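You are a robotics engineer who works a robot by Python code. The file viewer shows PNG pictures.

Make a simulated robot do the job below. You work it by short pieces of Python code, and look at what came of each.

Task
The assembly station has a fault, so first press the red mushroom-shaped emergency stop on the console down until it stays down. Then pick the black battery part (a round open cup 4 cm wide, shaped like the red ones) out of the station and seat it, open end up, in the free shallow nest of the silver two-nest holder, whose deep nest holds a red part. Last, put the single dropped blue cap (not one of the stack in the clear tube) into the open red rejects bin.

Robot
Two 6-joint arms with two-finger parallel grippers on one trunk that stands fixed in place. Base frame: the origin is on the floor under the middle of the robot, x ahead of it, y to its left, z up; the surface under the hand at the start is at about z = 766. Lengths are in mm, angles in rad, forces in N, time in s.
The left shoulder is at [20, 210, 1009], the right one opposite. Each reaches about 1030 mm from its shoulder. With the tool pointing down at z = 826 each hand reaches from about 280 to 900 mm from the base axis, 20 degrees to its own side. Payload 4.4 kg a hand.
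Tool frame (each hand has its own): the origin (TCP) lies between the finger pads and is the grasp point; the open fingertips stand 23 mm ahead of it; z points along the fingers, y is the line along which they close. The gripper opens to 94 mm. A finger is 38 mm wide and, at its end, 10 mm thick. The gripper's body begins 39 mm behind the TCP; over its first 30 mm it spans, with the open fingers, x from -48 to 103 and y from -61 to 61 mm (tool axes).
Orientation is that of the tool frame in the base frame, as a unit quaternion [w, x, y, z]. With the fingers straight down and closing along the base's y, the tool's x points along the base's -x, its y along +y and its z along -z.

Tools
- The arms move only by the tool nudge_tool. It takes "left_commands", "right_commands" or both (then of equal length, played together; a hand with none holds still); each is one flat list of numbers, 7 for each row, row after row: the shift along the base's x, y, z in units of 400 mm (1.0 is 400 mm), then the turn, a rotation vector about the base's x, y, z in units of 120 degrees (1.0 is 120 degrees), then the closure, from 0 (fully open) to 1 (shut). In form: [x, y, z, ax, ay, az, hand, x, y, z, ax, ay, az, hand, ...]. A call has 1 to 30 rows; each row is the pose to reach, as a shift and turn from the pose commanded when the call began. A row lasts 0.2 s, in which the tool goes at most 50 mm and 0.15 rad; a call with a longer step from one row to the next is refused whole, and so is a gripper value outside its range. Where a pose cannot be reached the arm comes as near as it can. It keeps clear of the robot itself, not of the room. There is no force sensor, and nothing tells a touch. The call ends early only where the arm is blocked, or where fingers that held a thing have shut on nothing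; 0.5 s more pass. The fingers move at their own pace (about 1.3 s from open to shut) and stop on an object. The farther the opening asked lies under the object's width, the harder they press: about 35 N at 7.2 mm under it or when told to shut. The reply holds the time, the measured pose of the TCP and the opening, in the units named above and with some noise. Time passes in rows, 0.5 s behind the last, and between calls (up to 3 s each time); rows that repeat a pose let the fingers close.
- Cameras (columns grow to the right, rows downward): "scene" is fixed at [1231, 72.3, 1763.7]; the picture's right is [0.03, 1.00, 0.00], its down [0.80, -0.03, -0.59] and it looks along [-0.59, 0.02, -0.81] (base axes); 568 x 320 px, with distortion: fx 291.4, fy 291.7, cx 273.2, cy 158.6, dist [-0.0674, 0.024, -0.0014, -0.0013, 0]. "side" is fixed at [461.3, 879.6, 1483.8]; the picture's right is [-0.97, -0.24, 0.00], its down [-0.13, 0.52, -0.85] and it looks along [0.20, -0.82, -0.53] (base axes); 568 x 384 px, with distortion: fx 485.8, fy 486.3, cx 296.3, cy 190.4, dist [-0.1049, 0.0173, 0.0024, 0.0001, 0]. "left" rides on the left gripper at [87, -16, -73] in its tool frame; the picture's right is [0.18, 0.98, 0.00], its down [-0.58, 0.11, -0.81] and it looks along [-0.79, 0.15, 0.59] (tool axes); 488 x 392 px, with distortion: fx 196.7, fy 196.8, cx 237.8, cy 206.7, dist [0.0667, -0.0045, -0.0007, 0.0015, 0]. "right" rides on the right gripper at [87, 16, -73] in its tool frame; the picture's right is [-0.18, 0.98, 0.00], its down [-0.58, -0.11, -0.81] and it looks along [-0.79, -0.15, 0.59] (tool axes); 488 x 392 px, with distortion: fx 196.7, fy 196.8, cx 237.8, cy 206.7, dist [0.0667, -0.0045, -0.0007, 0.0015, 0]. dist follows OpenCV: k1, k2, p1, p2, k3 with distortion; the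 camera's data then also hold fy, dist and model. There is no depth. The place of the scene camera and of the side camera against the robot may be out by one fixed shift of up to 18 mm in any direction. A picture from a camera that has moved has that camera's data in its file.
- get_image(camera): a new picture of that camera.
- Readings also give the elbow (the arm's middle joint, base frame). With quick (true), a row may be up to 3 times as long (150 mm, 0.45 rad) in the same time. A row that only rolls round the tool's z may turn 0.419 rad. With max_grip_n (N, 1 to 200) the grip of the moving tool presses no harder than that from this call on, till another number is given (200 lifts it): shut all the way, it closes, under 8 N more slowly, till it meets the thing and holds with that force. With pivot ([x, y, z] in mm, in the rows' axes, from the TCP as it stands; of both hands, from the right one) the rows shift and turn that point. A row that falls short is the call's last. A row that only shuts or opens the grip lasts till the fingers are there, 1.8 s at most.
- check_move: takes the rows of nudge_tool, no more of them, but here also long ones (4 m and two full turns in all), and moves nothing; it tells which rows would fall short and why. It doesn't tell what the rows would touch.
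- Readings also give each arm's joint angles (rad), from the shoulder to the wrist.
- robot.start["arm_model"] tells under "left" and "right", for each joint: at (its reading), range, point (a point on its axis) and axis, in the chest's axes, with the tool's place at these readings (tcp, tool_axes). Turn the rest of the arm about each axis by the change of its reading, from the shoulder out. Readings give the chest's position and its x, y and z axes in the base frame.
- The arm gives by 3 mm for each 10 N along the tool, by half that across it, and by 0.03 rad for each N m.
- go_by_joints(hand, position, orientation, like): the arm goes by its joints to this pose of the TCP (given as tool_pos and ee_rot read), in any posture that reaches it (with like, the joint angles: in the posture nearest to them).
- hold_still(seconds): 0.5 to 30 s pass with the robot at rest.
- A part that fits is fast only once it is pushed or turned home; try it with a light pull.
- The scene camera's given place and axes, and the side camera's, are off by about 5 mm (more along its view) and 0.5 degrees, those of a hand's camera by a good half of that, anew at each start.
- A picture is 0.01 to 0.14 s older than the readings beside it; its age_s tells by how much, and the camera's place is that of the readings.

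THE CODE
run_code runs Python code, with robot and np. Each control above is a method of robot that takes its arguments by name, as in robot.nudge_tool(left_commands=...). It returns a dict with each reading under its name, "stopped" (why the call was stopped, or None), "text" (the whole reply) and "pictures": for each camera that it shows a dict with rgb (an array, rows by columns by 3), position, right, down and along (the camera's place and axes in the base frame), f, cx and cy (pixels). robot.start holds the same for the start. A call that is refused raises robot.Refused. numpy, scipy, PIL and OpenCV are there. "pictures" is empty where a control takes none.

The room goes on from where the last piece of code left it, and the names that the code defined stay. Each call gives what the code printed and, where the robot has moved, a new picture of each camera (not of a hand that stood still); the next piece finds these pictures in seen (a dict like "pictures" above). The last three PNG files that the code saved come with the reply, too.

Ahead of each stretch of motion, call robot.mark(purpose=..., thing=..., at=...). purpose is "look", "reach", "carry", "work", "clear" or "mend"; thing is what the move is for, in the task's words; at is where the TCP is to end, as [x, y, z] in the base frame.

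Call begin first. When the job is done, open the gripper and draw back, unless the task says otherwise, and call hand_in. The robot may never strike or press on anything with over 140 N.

Request:
begin()

```text
The code runs in /workdir/runs/start0.
time: 0.0
left_tool_pos: [500.6, 174.9, 1293.1]
left_ee_rot: [0.0, 0.001, 1.0, 0.0]
left_finger_gap: 93.8
left_joint angles: [-0.51, 0.211, 0.0, 1.593, -0.304, 1.515, 0.553]
left_elbow: [141.6, 300.3, 1453.8]
right_tool_pos: [553.5, -202.7, 1240.4]
right_ee_rot: [0.0, 0.0, 1.0, -0.001]
right_finger_gap: 94.1
right_joint angles: [-0.387, 0.297, 0.0, 1.587, -0.328, 1.403, 0.466]
right_elbow: [181.6, -293.8, 1440.7]
chest position: [0.4, -0.2, 1008.3]
chest axes: [[1.0, 0.0, 0.0], [0.0, 1.0, 0.0], [0.0, 0.0, 1.0]]
at 0 s; pictures: scene, right, left, side
```

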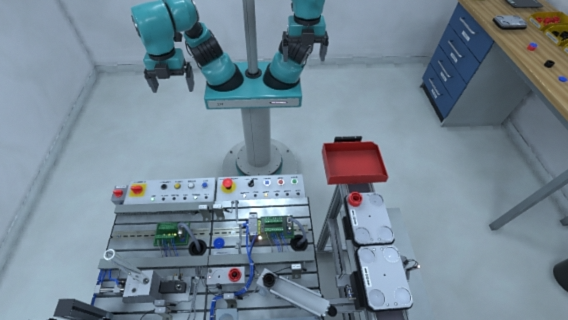

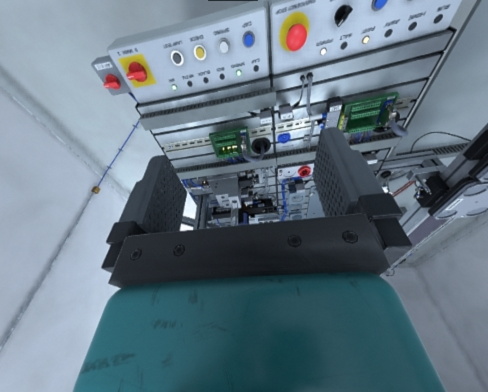

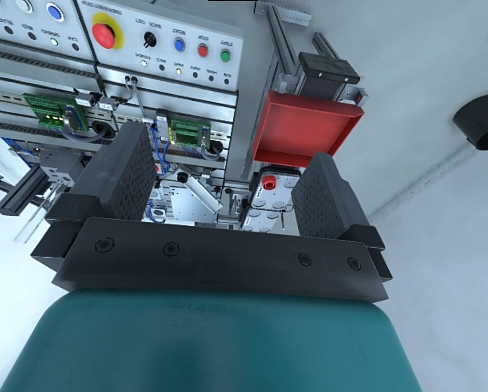

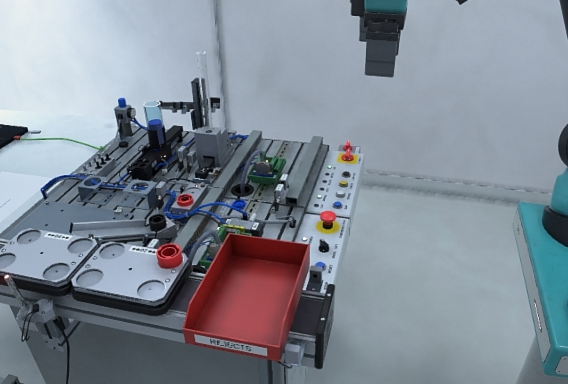

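```python
from PIL import Image
import cv2, json
print(robot.start.keys())
print(robot.start['arm_model'])
P0=robot.start['pictures']
for k,p in P0.items():
    print(k,{a:b for a,b in p.items() if a!='rgb'})
def show(p,name,box=None,s=3):
    im=Image.fromarray(np.asarray(p['rgb']).astype(np.uint8))
    if box: im=im.crop(box)
    im=im.resize((int(im.width*s),int(im.height*s)),Image.BICUBIC)
    im.save(name)
show(P0['scene'],'a.png',(80,130,440,320),4)
show(P0['side'],'b.png',(0,80,380,384),4)
show(P0['right'],'c.png',(90,0,488,240),4)
```

```text
dict_keys(['stopped', 'text', 'time', 'left_tool_pos', 'left_ee_rot', 'left_finger_gap', 'left_joint angles', 'left_elbow', 'right_tool_pos', 'right_ee_rot', 'right_finger_gap', 'right_joint angles', 'right_elbow', 'chest position', 'chest axes', 'pictures', 'arm_model'])
{'left': {'at': [-0.51051, 0.21206, 0.0, 1.59383, -0.30404, 1.51442, 0.55397], 'range': [[-2.25147, 2.25147], [-1.46608, 2.05949], [0.0, 0.0], [0.03491, 2.56563], [-2.86234, 2.86234], [-2.00713, 2.00713], [-3.00197, 3.00197]], 'point': [[20.0, 148.4, -167.7], [20.0, 209.6, 0.0], [45.8, 243.1, 133.8], [140.9, 299.8, 444.5], [249.8, 246.8, 476.9], [500.7, 174.2, 462.8], [500.7, 174.2, 392.8]], 'axis': [[0.0, 0.3429, 0.9394], [0.4886, 0.8196, -0.2992], [0.0, 0.0, 0.0], [0.4886, 0.8196, -0.2992], [-0.8485, 0.5262, 0.0559], [0.527, 0.8498, -0.0003], [-0.0002, 0.0004, 1.0]], 'slides': [False, False, False, False, False, False, False], 'tcp': [500.7, 174.2, 285.8], 'tool_axes': [[-1.0, 0.0012, -0.0002], [0.0012, 1.0, -0.0004], [0.0002, -0.0004, -1.0]]}, 'right': {'at': [-0.38781, 0.29758, 0.0, 1.5872, -0.32777, 1.40307, 0.46688], 'range': [[-2.25147, 2.25147], [-1.46608, 2.05949], [0.0, 0.0], [0.03491, 2.56563], [-2.86234, 2.86234], [-2.00713, 2.00713], [-3.00197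, 3.00197]], 'point': [[20.0, -148.4, -167.7], [20.0, -209.6, 0.0], [58.1, -241.0, 131.3], [183.2, -296.2, 431.5], [299.3, -252.4, 450.0], [552.9, -203.7, 408.0], [552.9, -203.7, 338.0]], 'axis': [[0.0, 0.3429, -0.9394], [-0.3782, 0.8696, 0.3174], [0.0, 0.0, 0.0], [-0.3782, 0.8696, 0.3174], [0.8805, 0.4438, -0.1668], [-0.4501, 0.893, 0.0001], [0.0001, 0.0002, -1.0]], 'slides': [False, False, False, False, False, False, False], 'tcp': [552.9, -203.7, 231.0], 'tool_axes': [[-1.0, 0.0, -0.0001], [0.0, 1.0, 0.0002], [0.0001, 0.0002, -1.0]]}}
scene {'position': array([1231. ,   72.3, 1763.7]), 'right': array([0.0323, 0.9995, 0.    ]), 'down': array([ 0.8045, -0.026 , -0.5933]), 'along': array([-0.593 ,  0.0192, -0.805 ]), 'f': 291.4, 'cx': 273.2, 'cy': 158.6, 'fy': 291.7, 'dist': array([-0.0674,  0.024 , -0.0014, -0.0013,  0.    ]), 'model': 'radial', 'age_s': 0.064}
right {'position': array([ 466.1, -188.2, 1313.6]), 'right': array([1.855e-01, 9.826e-01, 6.000e-04]), 'down': array([ 0.5813, -0.1102,  0.8062]), 'along': array([ 0.7923, -0.1492, -0.5917]), 'f': 196.7, 'cx': 237.8, 'cy': 206.7, 'fy': 196.8, 'dist': array([ 0.0667, -0.0045, -0.0007,  0.0015,  0.    ]), 'model': 'radial', 'age_s': 0.02}
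left {'position': array([ 413.5,  158.1, 1367.9]), 'right': array([-1.830e-01,  9.831e-01,  2.000e-04]), 'down': array([0.5807, 0.108 , 0.807 ]), 'along': array([ 0.7933,  0.1478, -0.5906]), 'f': 196.7, 'cx': 237.8, 'cy': 206.7, 'fy': 196.8, 'dist': array([ 0.0667, -0.0045, -0.0007,  0.0015,  0.    ]), 'model': 'radial', 'age_s': 0.029}
side {'position': array([ 461.3,  879.6, 1483.8]), 'right': array([-0.9716, -0.2367,  0.    ]), 'down': array([-0.1263,  0.5183, -0.8458]), 'along': array([ 0.2002, -0.8218, -0.5335]), 'f': 485.8, 'cx': 296.3, 'cy': 190.4, 'fy': 486.3, 'dist': array([-1.049e-01,  1.730e-02,  2.400e-03,  1.000e-04,  0.000e+00]), 'model': 'radial', 'age_s': 0.089}
at 0 s; pictures: a.png, b.png, c.png
```

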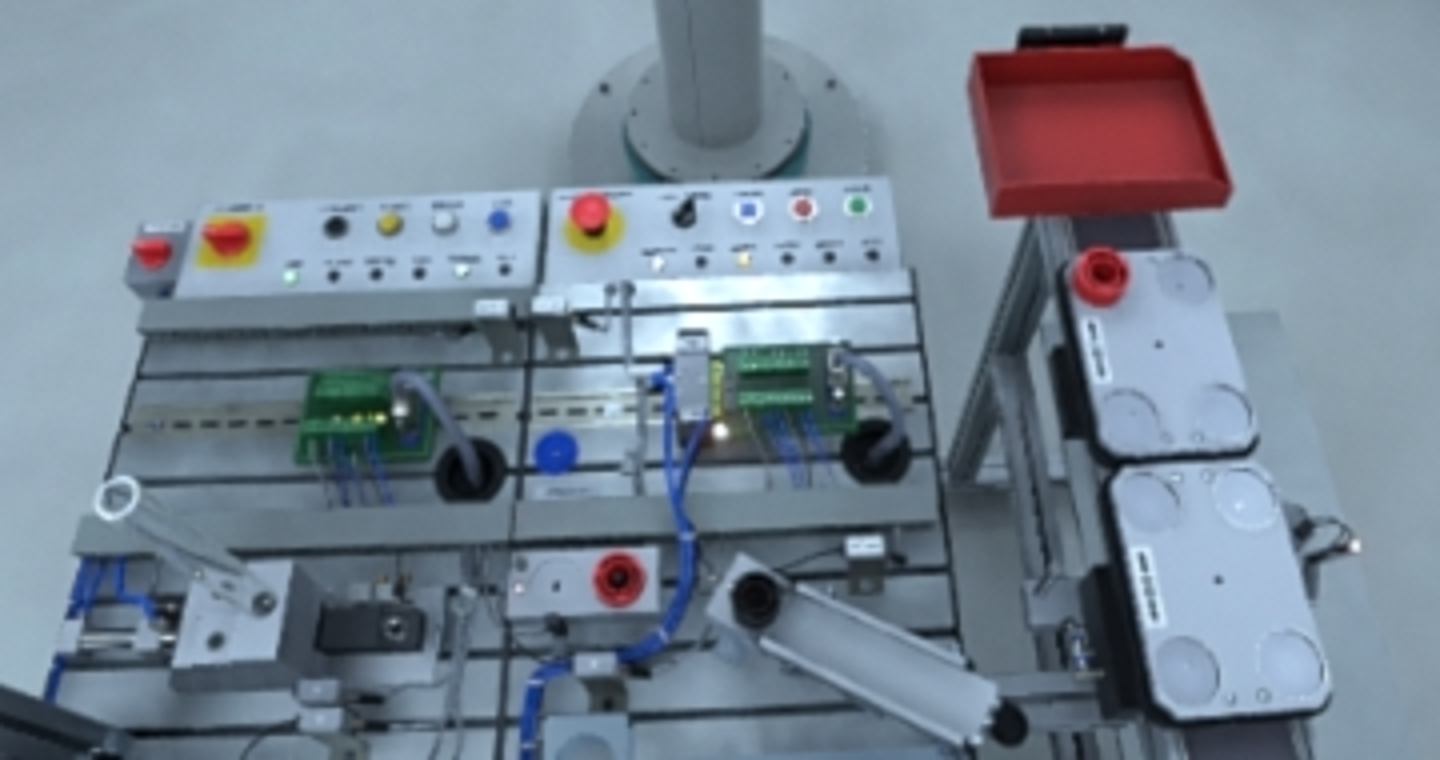

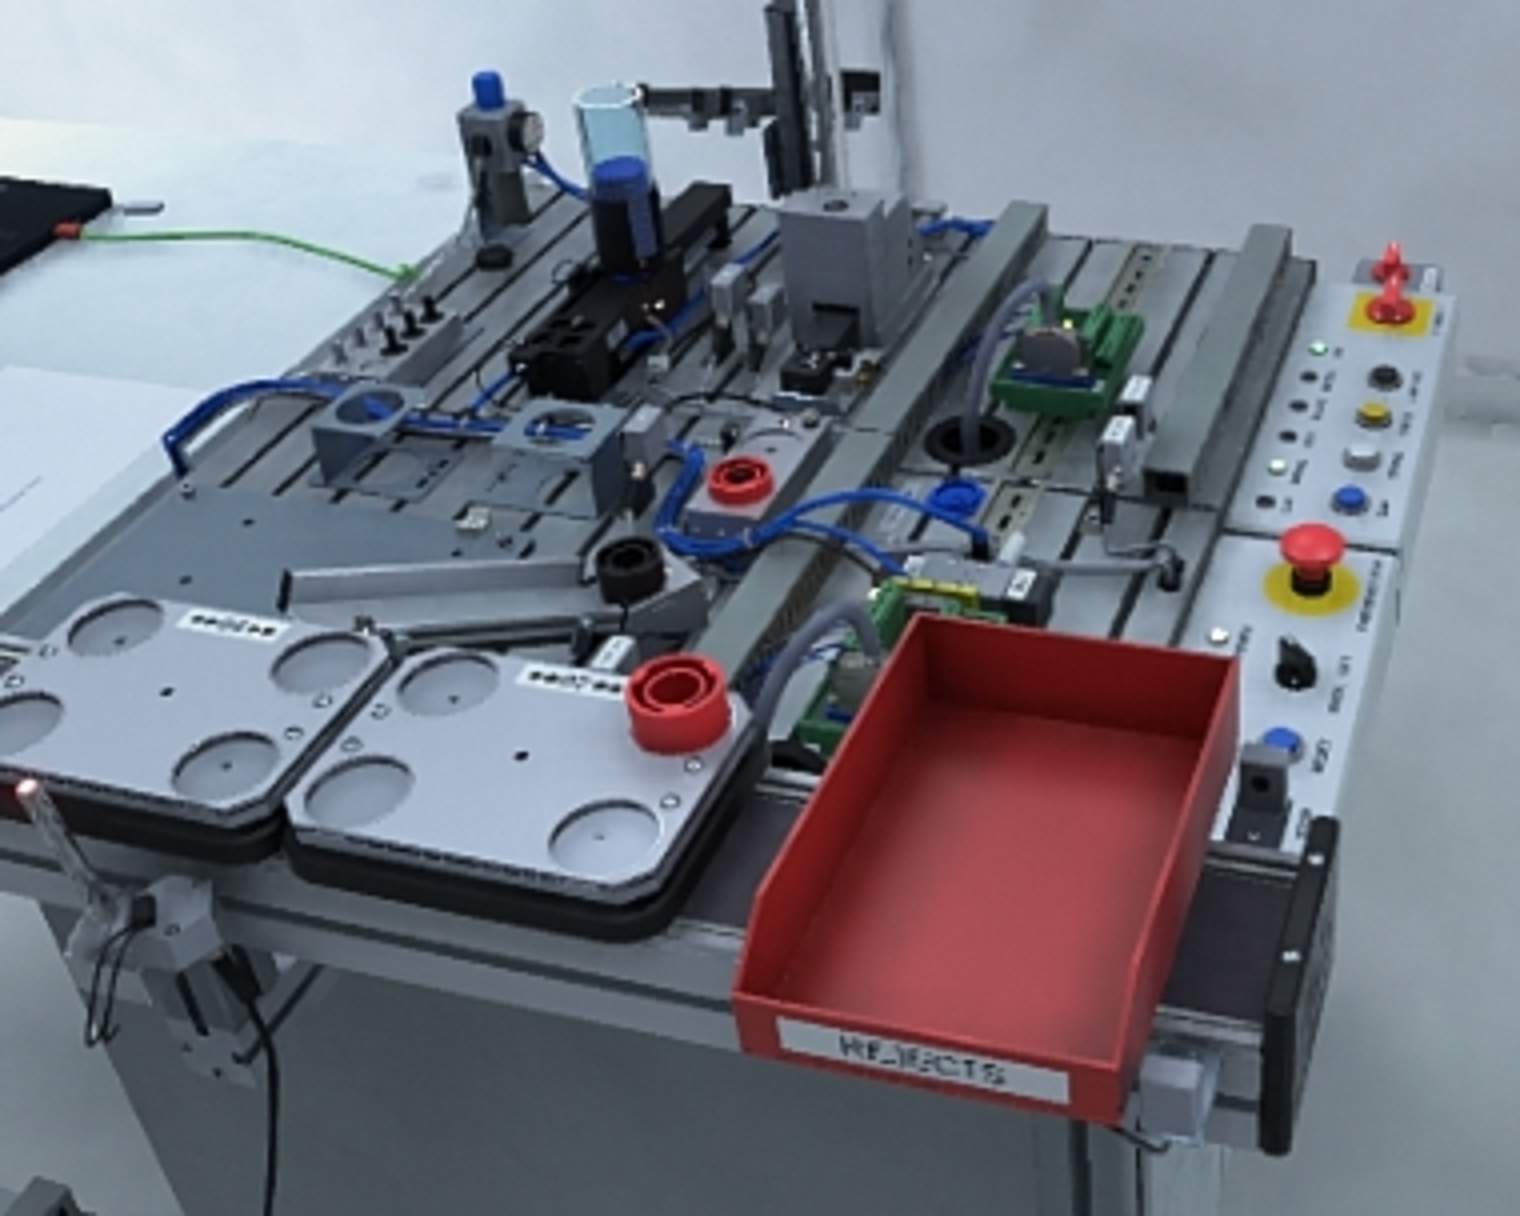

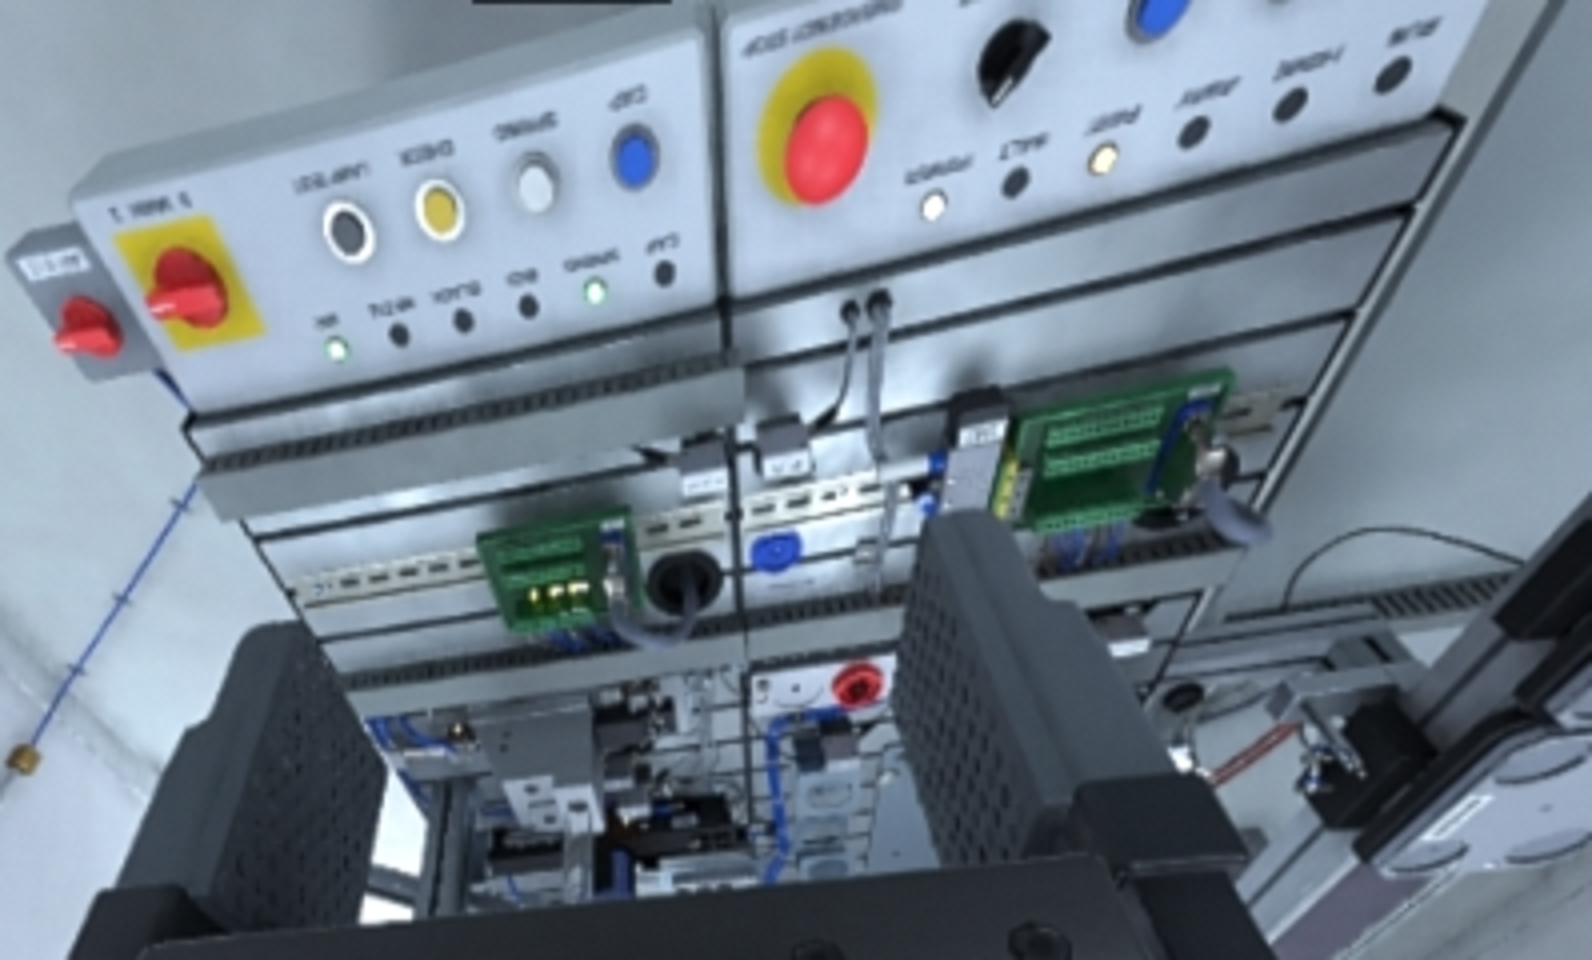

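```python
from scipy.spatial.transform import Rotation as Rot
from scipy.optimize import least_squares
def Kof(p): return np.array([[p['f'],0,p['cx']],[0,p.get('fy',p['f']),p['cy']],[0,0,1.]])
def Rof(p): return np.array([p['right'],p['down'],p['along']],float)
def ray(p,uv):
    n=cv2.undistortPointsIter(np.array([[uv]],float),Kof(p),np.array(p['dist'],float),None,None,(cv2.TERM_CRITERIA_COUNT|cv2.TERM_CRITERIA_EPS,50,1e-9))[0,0]
    d=Rof(p).T@np.array([n[0],n[1],1.]); return np.array(p['position'],float), d/np.linalg.norm(d)
def proj(p,X):
    X=np.atleast_2d(np.array(X,float)); c=(X-np.array(p['position']))@Rof(p).T
    uv,_=cv2.projectPoints(c,np.zeros(3),np.zeros(3),Kof(p),np.array(p['dist'],float)); return uv[:,0,:]
def onz(p,uv,z):
    o,d=ray(p,uv); return o+d*(z-o[2])/d[2]
def tri(obs):
    A=np.zeros((3,3));b=np.zeros(3)
    for p,uv in obs:
        o,d=ray(p,uv);M=np.eye(3)-np.outer(d,d);A+=M;b+=M@o
    X=np.linalg.solve(A,b)
    return X,[np.round(proj(p,X)[0]-uv,1) for p,uv in obs]
def avg(cam,n=6):
    ps=[]
    for i in range(n):
        r=robot.get_image(camera=cam); ps.append(r['pictures'][cam])
    p=dict(ps[-1]); p['rgb']=np.mean([np.asarray(q['rgb'],float) for q in ps],0)
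    for k in ['position','right','down','along']: p[k]=np.mean([q[k] for q in ps],0)
    return p
def show(p,name,box=None,s=3,grid=None,marks=None,gam=1.0,curves=None):
    from PIL import ImageDraw
    a=np.clip(np.asarray(p['rgb'],float),0,255); a=255*(a/255)**gam
    im=Image.fromarray(a.astype(np.uint8))
    if box is None: box=(0,0,im.width,im.height)
    im=im.crop(box); im=im.resize((int(im.width*s),int(im.height*s)),Image.BICUBIC)
    d=ImageDraw.Draw(im)
    f=lambda u,v:((u-box[0]+.5)*s,(v-box[1]+.5)*s)
    if grid:
        for u in range((box[0]//grid+1)*grid,box[2],grid):
            x,_=f(u,0); d.line([(x,0),(x,8)],fill=(255,255,0)); d.text((x+2,8),str(u),fill=(255,255,0))
            for v in range((box[1]//grid+1)*grid,box[3],grid):
                x,y=f(u,v); d.ellipse([x-1,y-1,x+1,y+1],fill=(255,255,0))
        for v in range((box[1]//grid+1)*grid,box[3],grid):
            _,y=f(0,v); d.line([(0,y),(8,y)],fill=(255,255,0)); d.text((9,y-4),str(v),fill=(255,255,0))
    if marks is not None:
        for u,v in marks:
            x,y=f(u,v); d.line([(x-4,y),(x+4,y)],fill=(0,255,0)); d.line([(x,y-4),(x,y+4)],fill=(0,255,0))
    if curves is not None:
        for c in curves:
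            d.line([f(u,v) for u,v in c],fill=(0,255,0))
    im.save(name)
A0={c:avg(c,6) for c in ['scene','side','left','right']}
show(A0['scene'],'a.png',(195,225,345,320),10,10,gam=.8)
show(A0['side'],'b.png',(130,170,290,260),9,10,gam=.8)
show(A0['left'],'c.png',(60,0,380,240),5,20,gam=.8)
```

```text
at 0 s; pictures: a.png, b.png, c.png
```

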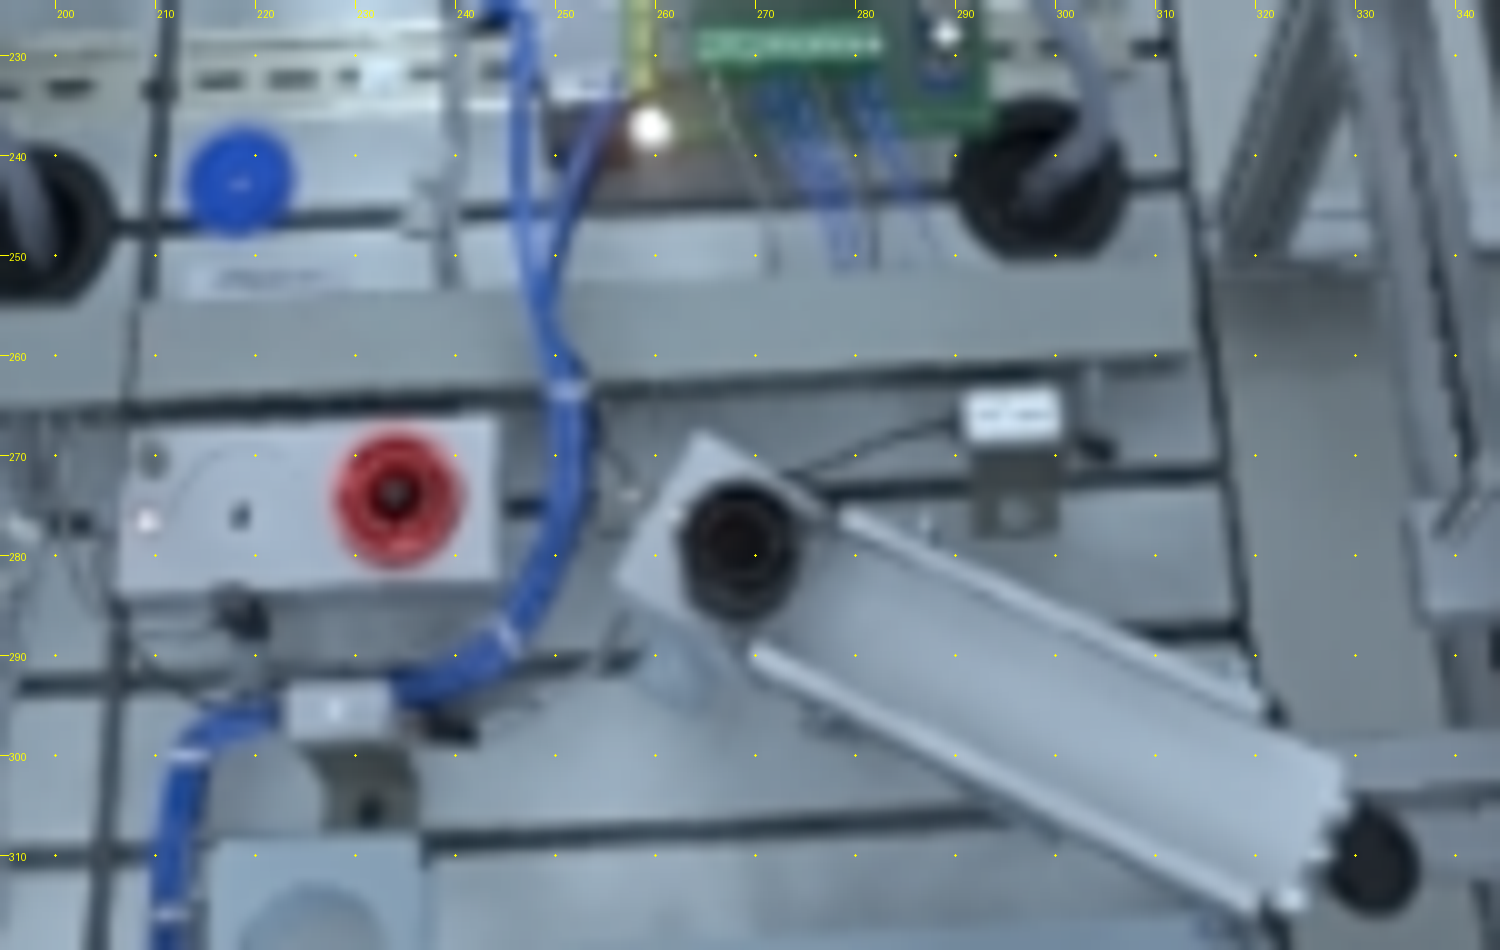

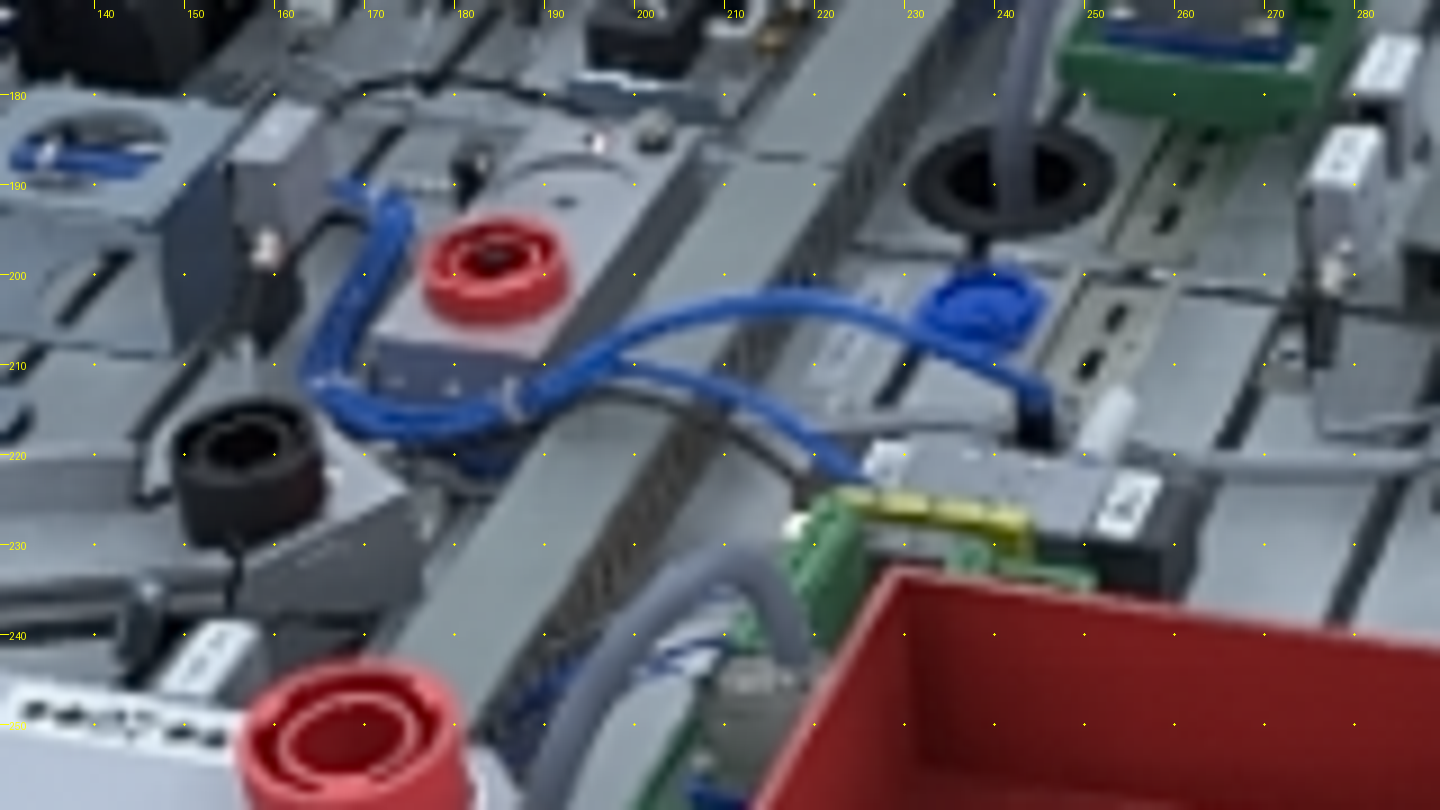

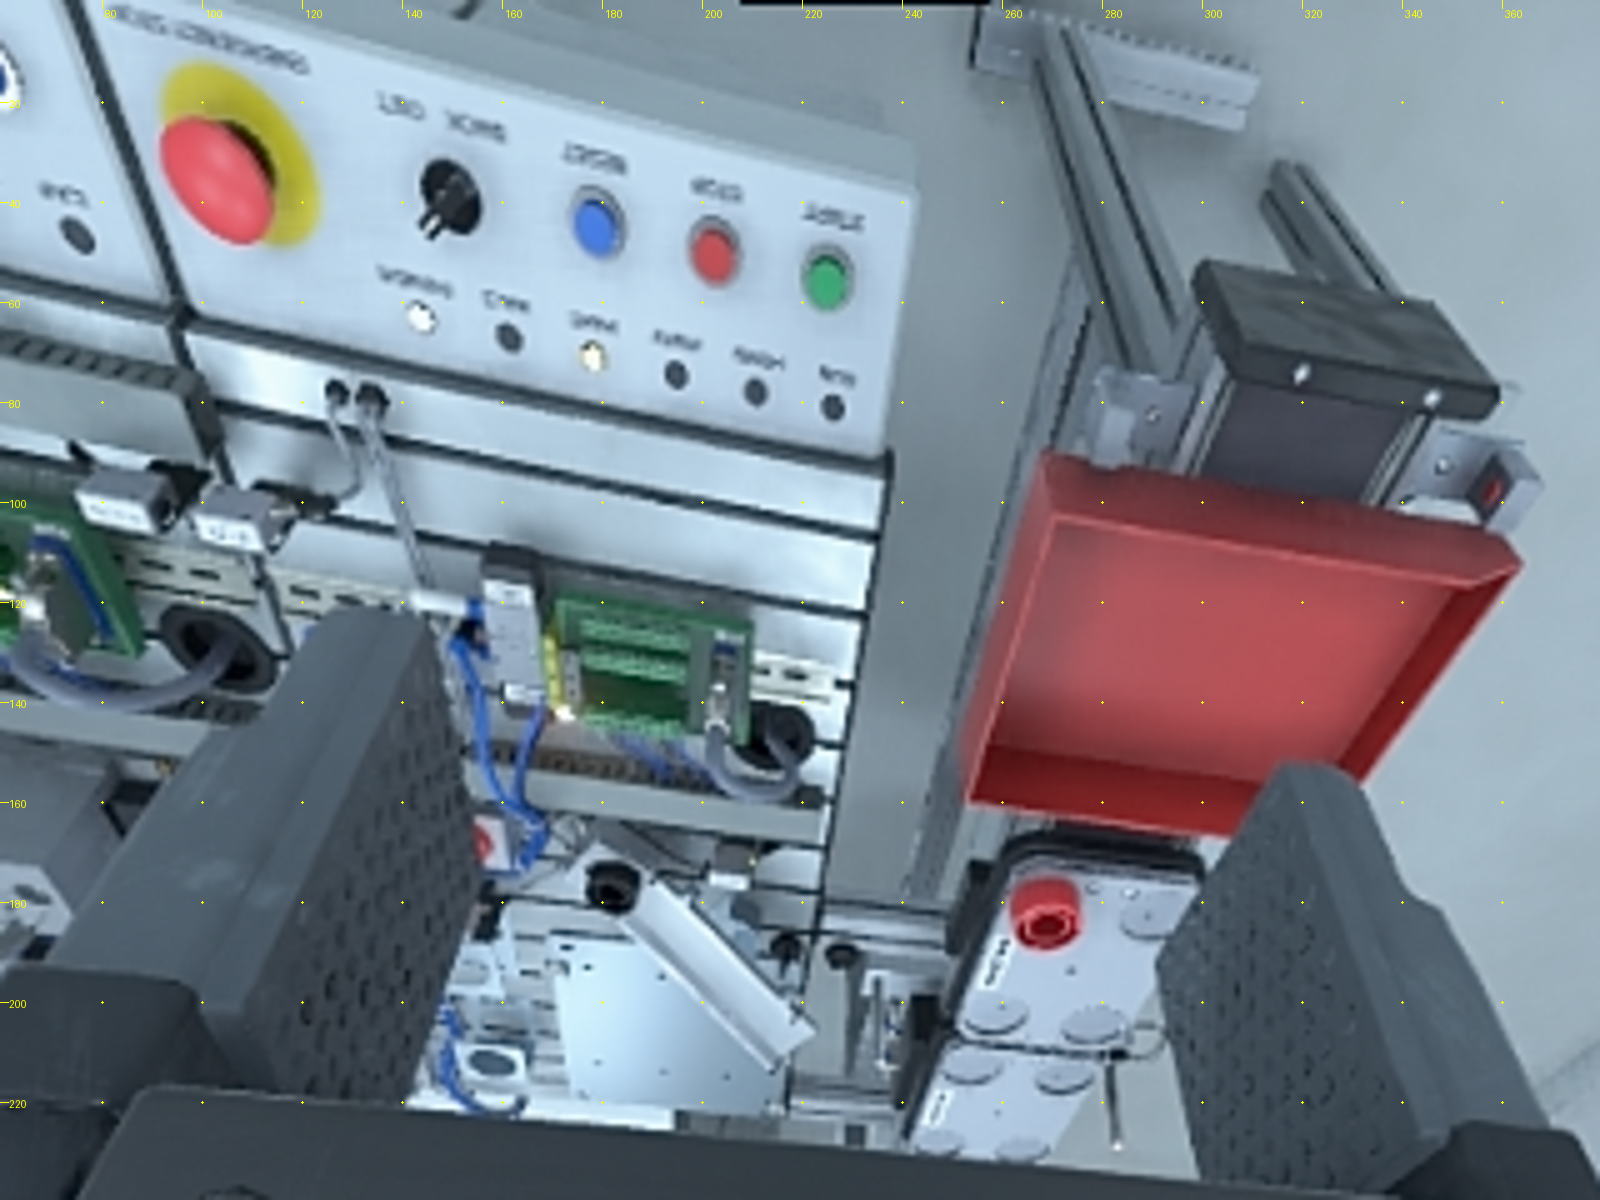

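```python
show(A0['scene'],'a.png',(150,165,320,235),9,10,gam=1)
show(A0['side'],'b.png',(280,130,380,300),8,10,gam=1)
show(A0['right'],'c.png',(160,0,460,190),5,10,gam=1)
```

```text
at 0 s; pictures: a.png, b.png, c.png
```

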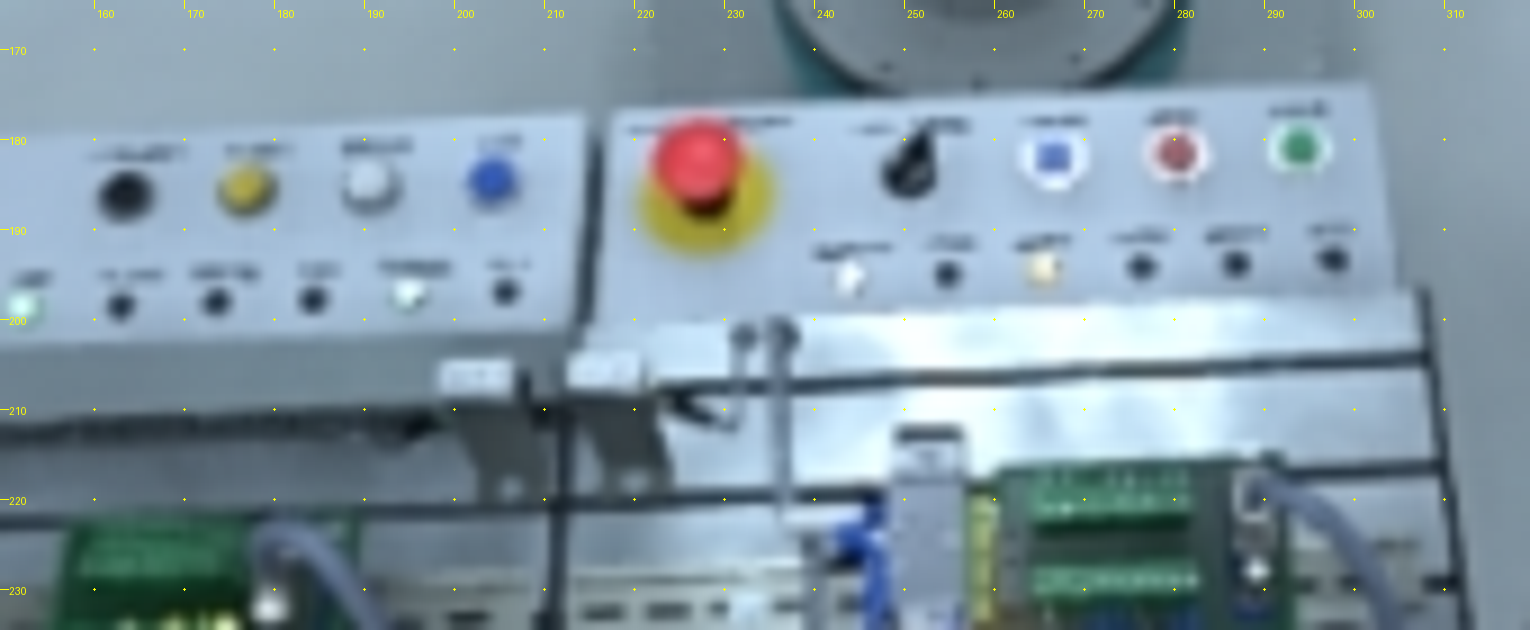

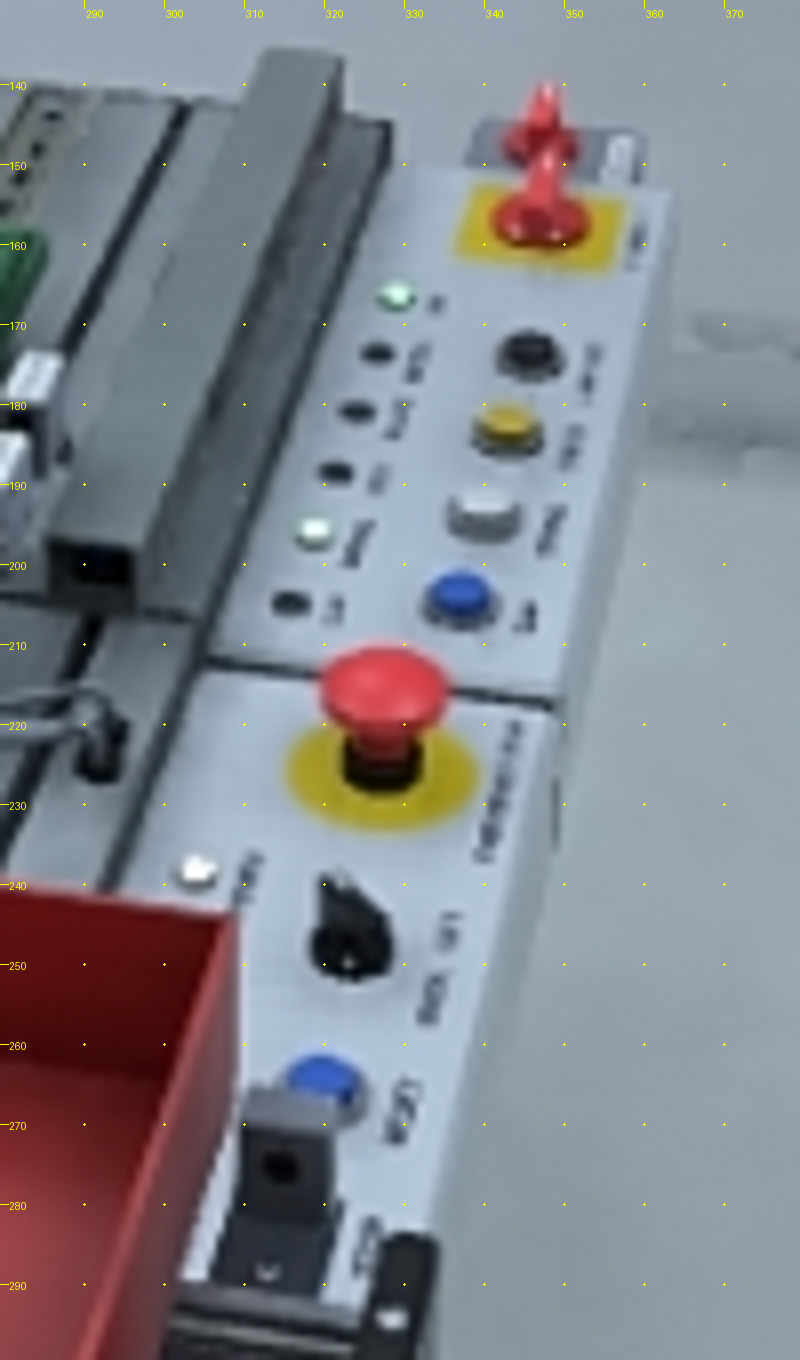

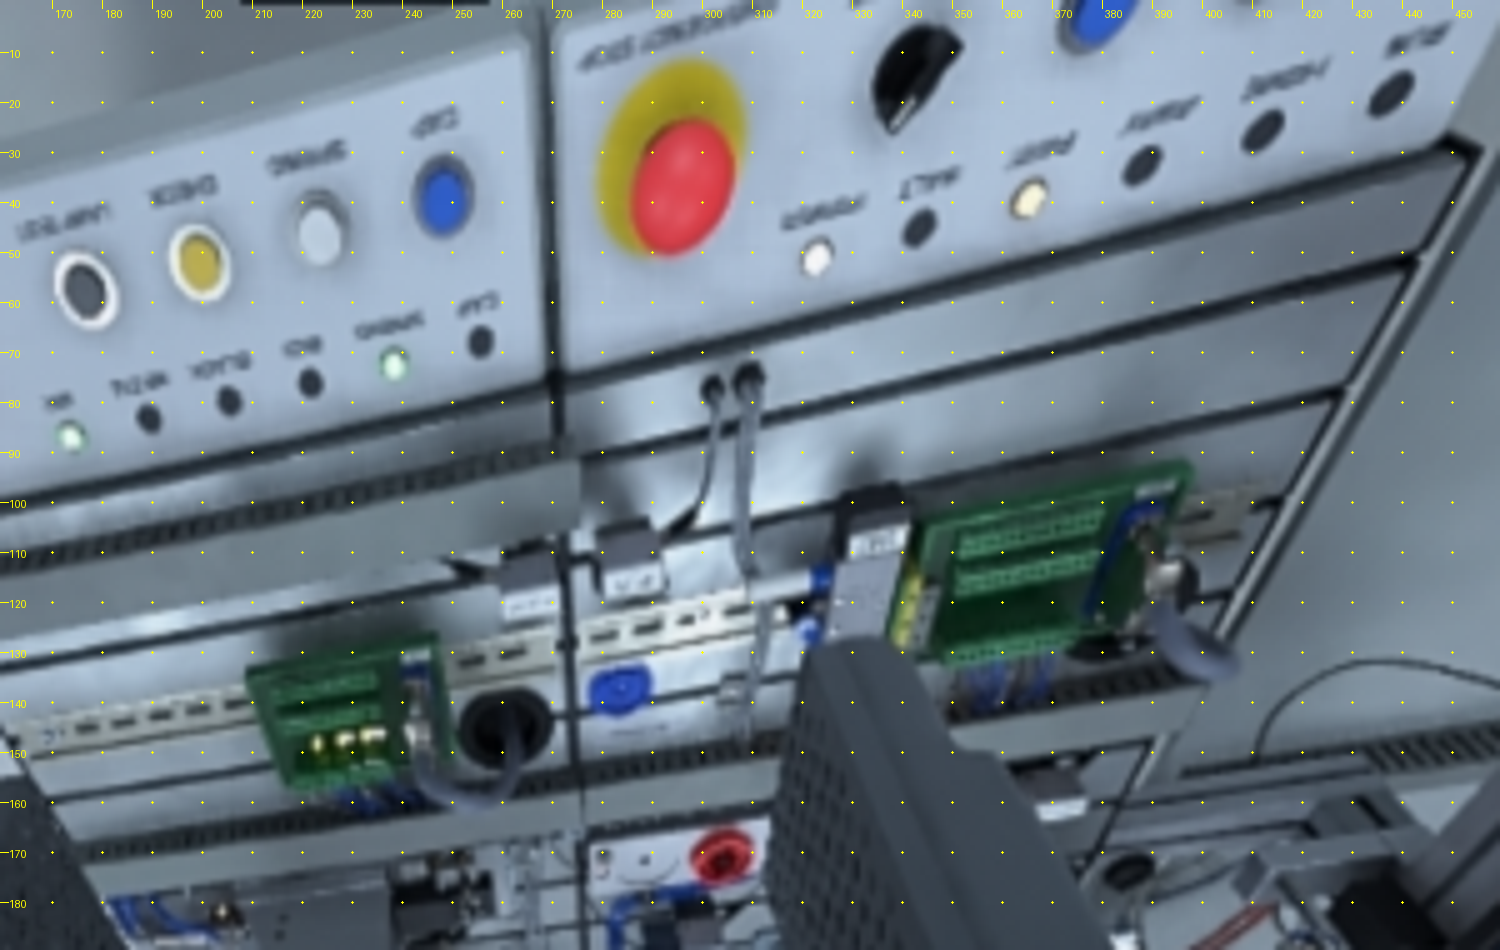

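```python
VIEWS={'scene':('scene',A0['scene']),'side':('side',A0['side']),'L0':('left',A0['left']),'R0':('right',A0['right'])}
OBS={
'scene':dict(power=(243.9,195.2),halt=(254.7,194.9),part=(265.5,194.3),assy=(276.3,194.2),home=(286.9,193.8),run=(297.6,193.4),capl=(205.6,196.8),spring=(194.9,197.1),red=(184.3,197.7),black=(173.6,198.1),metal=(162.9,198.5),air=(152,198.5),capb=(204.2,184.5),check=(176.7,185.3),reset=(266.5,181.8),stop=(280.3,181.5),start=(293.9,180.8),estop=(226.9,182.2),yellow=(228.1,186.3),cap=(218.5,242.7),nest=(218.5,276.1),redtop=(234.2,273.8),blacktop=(268.3,278.5),pal=(369.3,215.5),redpal=(355.3,197.3)),
'side':dict(power=(304.1,238.3),capl=(315.9,204.9),spring=(318.9,195.9),red=(321.5,188.6),black=(324.1,180.9),metal=(326.8,173.6),air=(329.1,166.4),capb=(337,203.1),check=(343,182),reset=(319.9,263.8),estop=(327.5,215.8),yellow=(327.3,226.4),cap=(238.5,203.2),nest=(192.3,191.9),redtop=(184.4,197.9),blacktop=(156.7,218.7),redpal=(168.4,251.2),pal=(129.8,268.5)),
'R0':dict(power=(322.9,51.1),halt=(343.3,45.1),part=(365.5,39.3),assy=(387.9,32.5),home=(412.1,25.7),run=(437.7,18.3),capl=(255.5,67.9),spring=(238.3,72.5),red=(221.7,76.1),black=(205.3,79.7),metal=(189.3,83.3),air=(173.7,87.1),capb=(248.1,39.5),check=(199.5,52.3),estop=(296.1,36.9),yellow=(293.7,31.5),cap=(283.5,137.3),nest=(288.5,171.5),redtop=(304.1,171.7)),
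'L0':dict(power=(143.7,62.9),halt=(161.3,67.1),part=(177.9,70.9),assy=(194.7,74.3),home=(210.5,77.7),run=(226.1,80.9),capl=(74.9,46.5),reset=(178.7,45.3),stop=(202.3,50.7),start=(224.9,55.9),estop=(102.9,35.5),yellow=(107.8,30.8),blacktop=(181.7,177.7),redpal=(269.1,184.5),pal=(273.7,193.5))}
CAMS=['scene','side','left','right']
def corr(p,cam,c):
    i=CAMS.index(cam); q=dict(p); R=Rof(p)
    U,_,Vt=np.linalg.svd(R); R=U@Vt
    t=c[6*i:6*i+3]; w=c[6*i+3:6*i+6]
    q['position']=np.array(p['position'])+R.T@t+(c[24:27] if i<2 else 0)
    R2=Rot.from_rotvec(w).as_matrix()@R
    q['right'],q['down'],q['along']=R2
    return q
def bundle(sig=0.4,verbose=True):
    names=sorted({n for v in OBS.values() for n in v if sum(n in o for o in OBS.values())>1})
    X0=np.array([tri([(VIEWS[v][1],OBS[v][n]) for v in OBS if n in OBS[v]])[0] for n in names])
    pri=np.array(([4,4,7]+[.007]*3)*2+([2.5,2.5,3.5]+[.0045]*3)*2+[9]*3)
    def res(x):
        c=x[:27];X=x[27:].reshape(-1,3); r=[c/pri]
        for v,o in OBS.items():
            q=corr(VIEWS[v][1],VIEWS[v][0],c); ns=[n for n in o if n in names]
            r.append(((proj(q,X[[names.index(n) for n in ns]])-np.array([o[n] for n in ns]))/sig).ravel())
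        return np.concatenate(r)
    s=least_squares(res,np.r_[np.zeros(27),X0.ravel()],loss='soft_l1',f_scale=2,x_scale=np.r_[pri,np.ones(X0.size)])
    cov=np.linalg.inv(s.jac.T@s.jac); sd=np.sqrt(np.diag(cov))[27:].reshape(-1,3)
    PT=dict(zip(names,s.x[27:].reshape(-1,3)))
    if verbose:
        print('rms px',np.sqrt(np.mean(s.fun[27:]**2))*sig); print(np.round(s.x[:24].reshape(4,6),4),s.x[24:27])
        for n,d in zip(names,sd): print(n,np.round(PT[n],1),np.round(d,1))
    return s.x[:27],PT
np.set_printoptions(suppress=True,precision=3,linewidth=150)
C,PT=bundle()
```

```text
rms px 0.1192695267640232
[[-1.174 -0.718  1.828 -0.005 -0.    -0.004]
 [-1.232 -0.491  1.894  0.001 -0.003  0.001]
 [ 2.021 -0.769  3.99   0.001 -0.006 -0.   ]
 [-1.59   1.05  -2.931  0.002 -0.001  0.002]] [ 2.057 -9.074  0.176]
air [ 667.  -394.3  764.2] [3.6 4.  5.7]
assy [661.5  92.3 761.4] [3.4 2.9 5.3]
black [ 665.9 -310.   762.2] [3.5 3.5 5.5]
blacktop [996.4  53.5 825.3] [4.7 3.1 4.7]
cap [ 856.8 -118.3  778.3] [4.2 3.  5.2]
capb [ 609.4 -194.6  768.7] [3.3 3.  5.3]
capl [ 664.5 -184.   762.3] [3.4 3.  5.2]
check [ 610.7 -304.4  769.4] [3.3 3.5 5.5]
estop [617.9 -99.1 792.7] [3.2 2.7 4.9]
halt [662.4   8.1 762.5] [3.4 2.7 5.3]
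home [661.1 134.2 761.6] [3.4 3.  5.4]
metal [ 666.3 -352.3  762.5] [3.6 3.8 5.6]
nest [ 978.4 -104.5  804.6] [4.7 3.1 5.1]
pal [862.2 362.8 965.2] [4.2 3.8 3.8]
part [661.6  49.9 764.5] [3.4 2.8 5.3]
power [662.7 -33.9 763.9] [3.4 2.7 5. ]
red [ 665.5 -267.8  762.2] [3.5 3.3 5.4]
redpal [808.  327.1 983.2] [4.  3.6 3.6]
redtop [976.2 -54.  818.1] [4.7 3.  4.9]
reset [606.4  56.  770.4] [3.2 2.8 5.1]
run [660.7 176.6 761.2] [3.4 3.1 5.4]
spring [ 664.9 -226.   764.1] [3.5 3.1 5.3]
start [605.5 166.1 767.4] [3.3 3.  5.7]
stop [606.4 111.  766.8] [3.3 2.9 5.7]
yellow [617.6 -99.1 761. ] [3.2 2.8 5.1]
at 0 s; pictures: none, as the robot has not moved
```

```python
show(A0['scene'],'a.png',(120,0,350,125),6,10,gam=.8)
show(A0['side'],'b.png',(320,0,480,100),8,10,gam=.7)
show(A0['side'],'c.png',(50,130,300,290),6,10,gam=.8)
AM=robot.start['arm_model']; CH=np.array([0,0,1008.6])
def fk(h,q,full=False):
    m=AM[h]; R=np.eye(3); t=np.zeros(3); pts=[]; axs=[]
    for i in range(7):
        p=np.array(m['point'][i]); a=np.array(m['axis'][i])
        pts.append(R@p+t+CH); axs.append(R@a)
        if np.linalg.norm(a)>0:
            Ri=cv2.Rodrigues(a/np.linalg.norm(a)*(q[i]-m['at'][i]))[0]
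            t=t+R@(p-Ri@p); R=R@Ri
    P=R@np.array(m['tcp'])+t+CH; T=R@np.array(m['tool_axes']).T
    return (P,T,np.array(pts),np.array(axs)) if full else (P,T)
IDX=[0,1,3,4,5,6]
def ik(h,P,T,q0):
    m=AM[h]; rg=np.array(m['range'])[IDX]
    def mk(x): q=np.zeros(7); q[IDX]=x; return q
    def f(x):
        p,t=fk(h,mk(x)); return np.r_[p-P,200*Rot.from_matrix(t@T.T).as_rotvec()]
    def J(x):
        p,t,pts,axs=fk(h,mk(x),True); return np.array([np.r_[np.cross(axs[i],p-pts[i]),200*axs[i]] for i in IDX]).T
    s=least_squares(f,np.clip(np.array(q0)[IDX],rg[:,0]+1e-4,rg[:,1]-1e-4),jac=J,bounds=(rg[:,0],rg[:,1]),max_nfev=60)
    return mk(s.x),np.linalg.norm(s.fun)
def allik(h,P,T,n=30,seed=0):
    rg=np.array(AM[h]['range']); rs=np.random.RandomState(seed); out=[]
    for i in range(n):
        q,e=ik(h,P,T,rs.uniform(rg[:,0],rg[:,1]))
        if e<0.3 and not any(np.abs(q-o).max()<.05 for o in out): out.append(q)
    return out
T0=np.diag([-1.,1,-1])
def ori(tilt,head,roll):
    # tilt from straight down toward heading; roll about tool z (0: camera toward robot / below, 180: camera away / above)
    return (Rot.from_euler('z',head,degrees=True)*Rot.from_euler('y',-tilt,degrees=True)).as_matrix()@T0@Rot.from_euler('z',roll,degrees=True).as_matrix()
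print(fk('left',robot.start['left_joint angles']))
for h,name,G,hd in [('left','black',[996,53.5,815],-9),('left','nest',[978,-104.5,820],-18),('right','black',[996,53.5,815],15),('right','nest',[978,-104.5,820],6)]:
    for tilt in (40,50,60,70):
        T=ori(tilt,hd,180); P=np.array(G)-8*T[:,2]
        S=allik(h,P,T,16)
        print(h,name,tilt,len(S))
        for q in S: print('    ',q,np.round(fk(h,q,True)[2][3]))
```

```text
(array([ 500.577,  174.804, 1295.045]), array([[-1.   ,  0.001,  0.001],
       [ 0.001,  1.   , -0.001],
       [-0.001, -0.001, -1.   ]]))
left black 40 0
left black 50 1
     [-0.182  1.564  0.     0.447 -0.723  0.376 -2.7  ] [ 480.  117. 1002.]
left black 60 2
     [-0.045  1.468  0.     0.735 -2.385  0.121 -1.11 ] [ 489.  192. 1022.]
     [-0.028  1.527  0.     0.413  2.768 -0.187  0.002] [489. 190. 994.]
left black 70 1
     [-0.055  1.513  0.     0.424  2.042 -0.034  0.738] [ 488.  181. 1004.]
left nest 40 0
left nest 50 0
left nest 60 2
     [-0.266  1.624  0.     0.542 -1.514  0.14  -1.938] [468.  72. 989.]
     [-0.313  1.697  0.     0.344 -0.924  0.224 -2.512] [456.  43. 963.]
left nest 70 1
     [-0.305  1.864  0.     0.042 -0.868  0.158 -2.591] [436.  27. 889.]
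right black 40 0
right black 50 0
right black 60 0
right black 70 1
     [-0.238  1.838  0.     0.092 -1.059  0.122 -2.41 ] [448. -56. 891.]
right nest 40 1
     [-0.154  1.481  0.     0.508 -0.597  0.553 -2.802] [ 484. -142. 1034.]
right nest 50 2
     [-0.07   1.355  0.     0.925 -1.618  0.2   -1.813] [ 484. -200. 1076.]
     [ 0.004  1.419  0.     0.53   2.705 -0.343  0.076] [ 488. -222. 1036.]
right nest 60 2
     [ 0.018  1.359  0.     0.894 -2.713  0.172 -0.787] [ 486. -238. 1061.]
     [ 0.     1.387  0.     0.623  2.357 -0.123  0.426] [ 487. -225. 1051.]
right nest 70 1
     [-0.119  1.389  0.     0.717  0.686 -0.216  2.146] [ 484. -173. 1069.]
at 0 s; pictures: a.png, b.png, c.png
```

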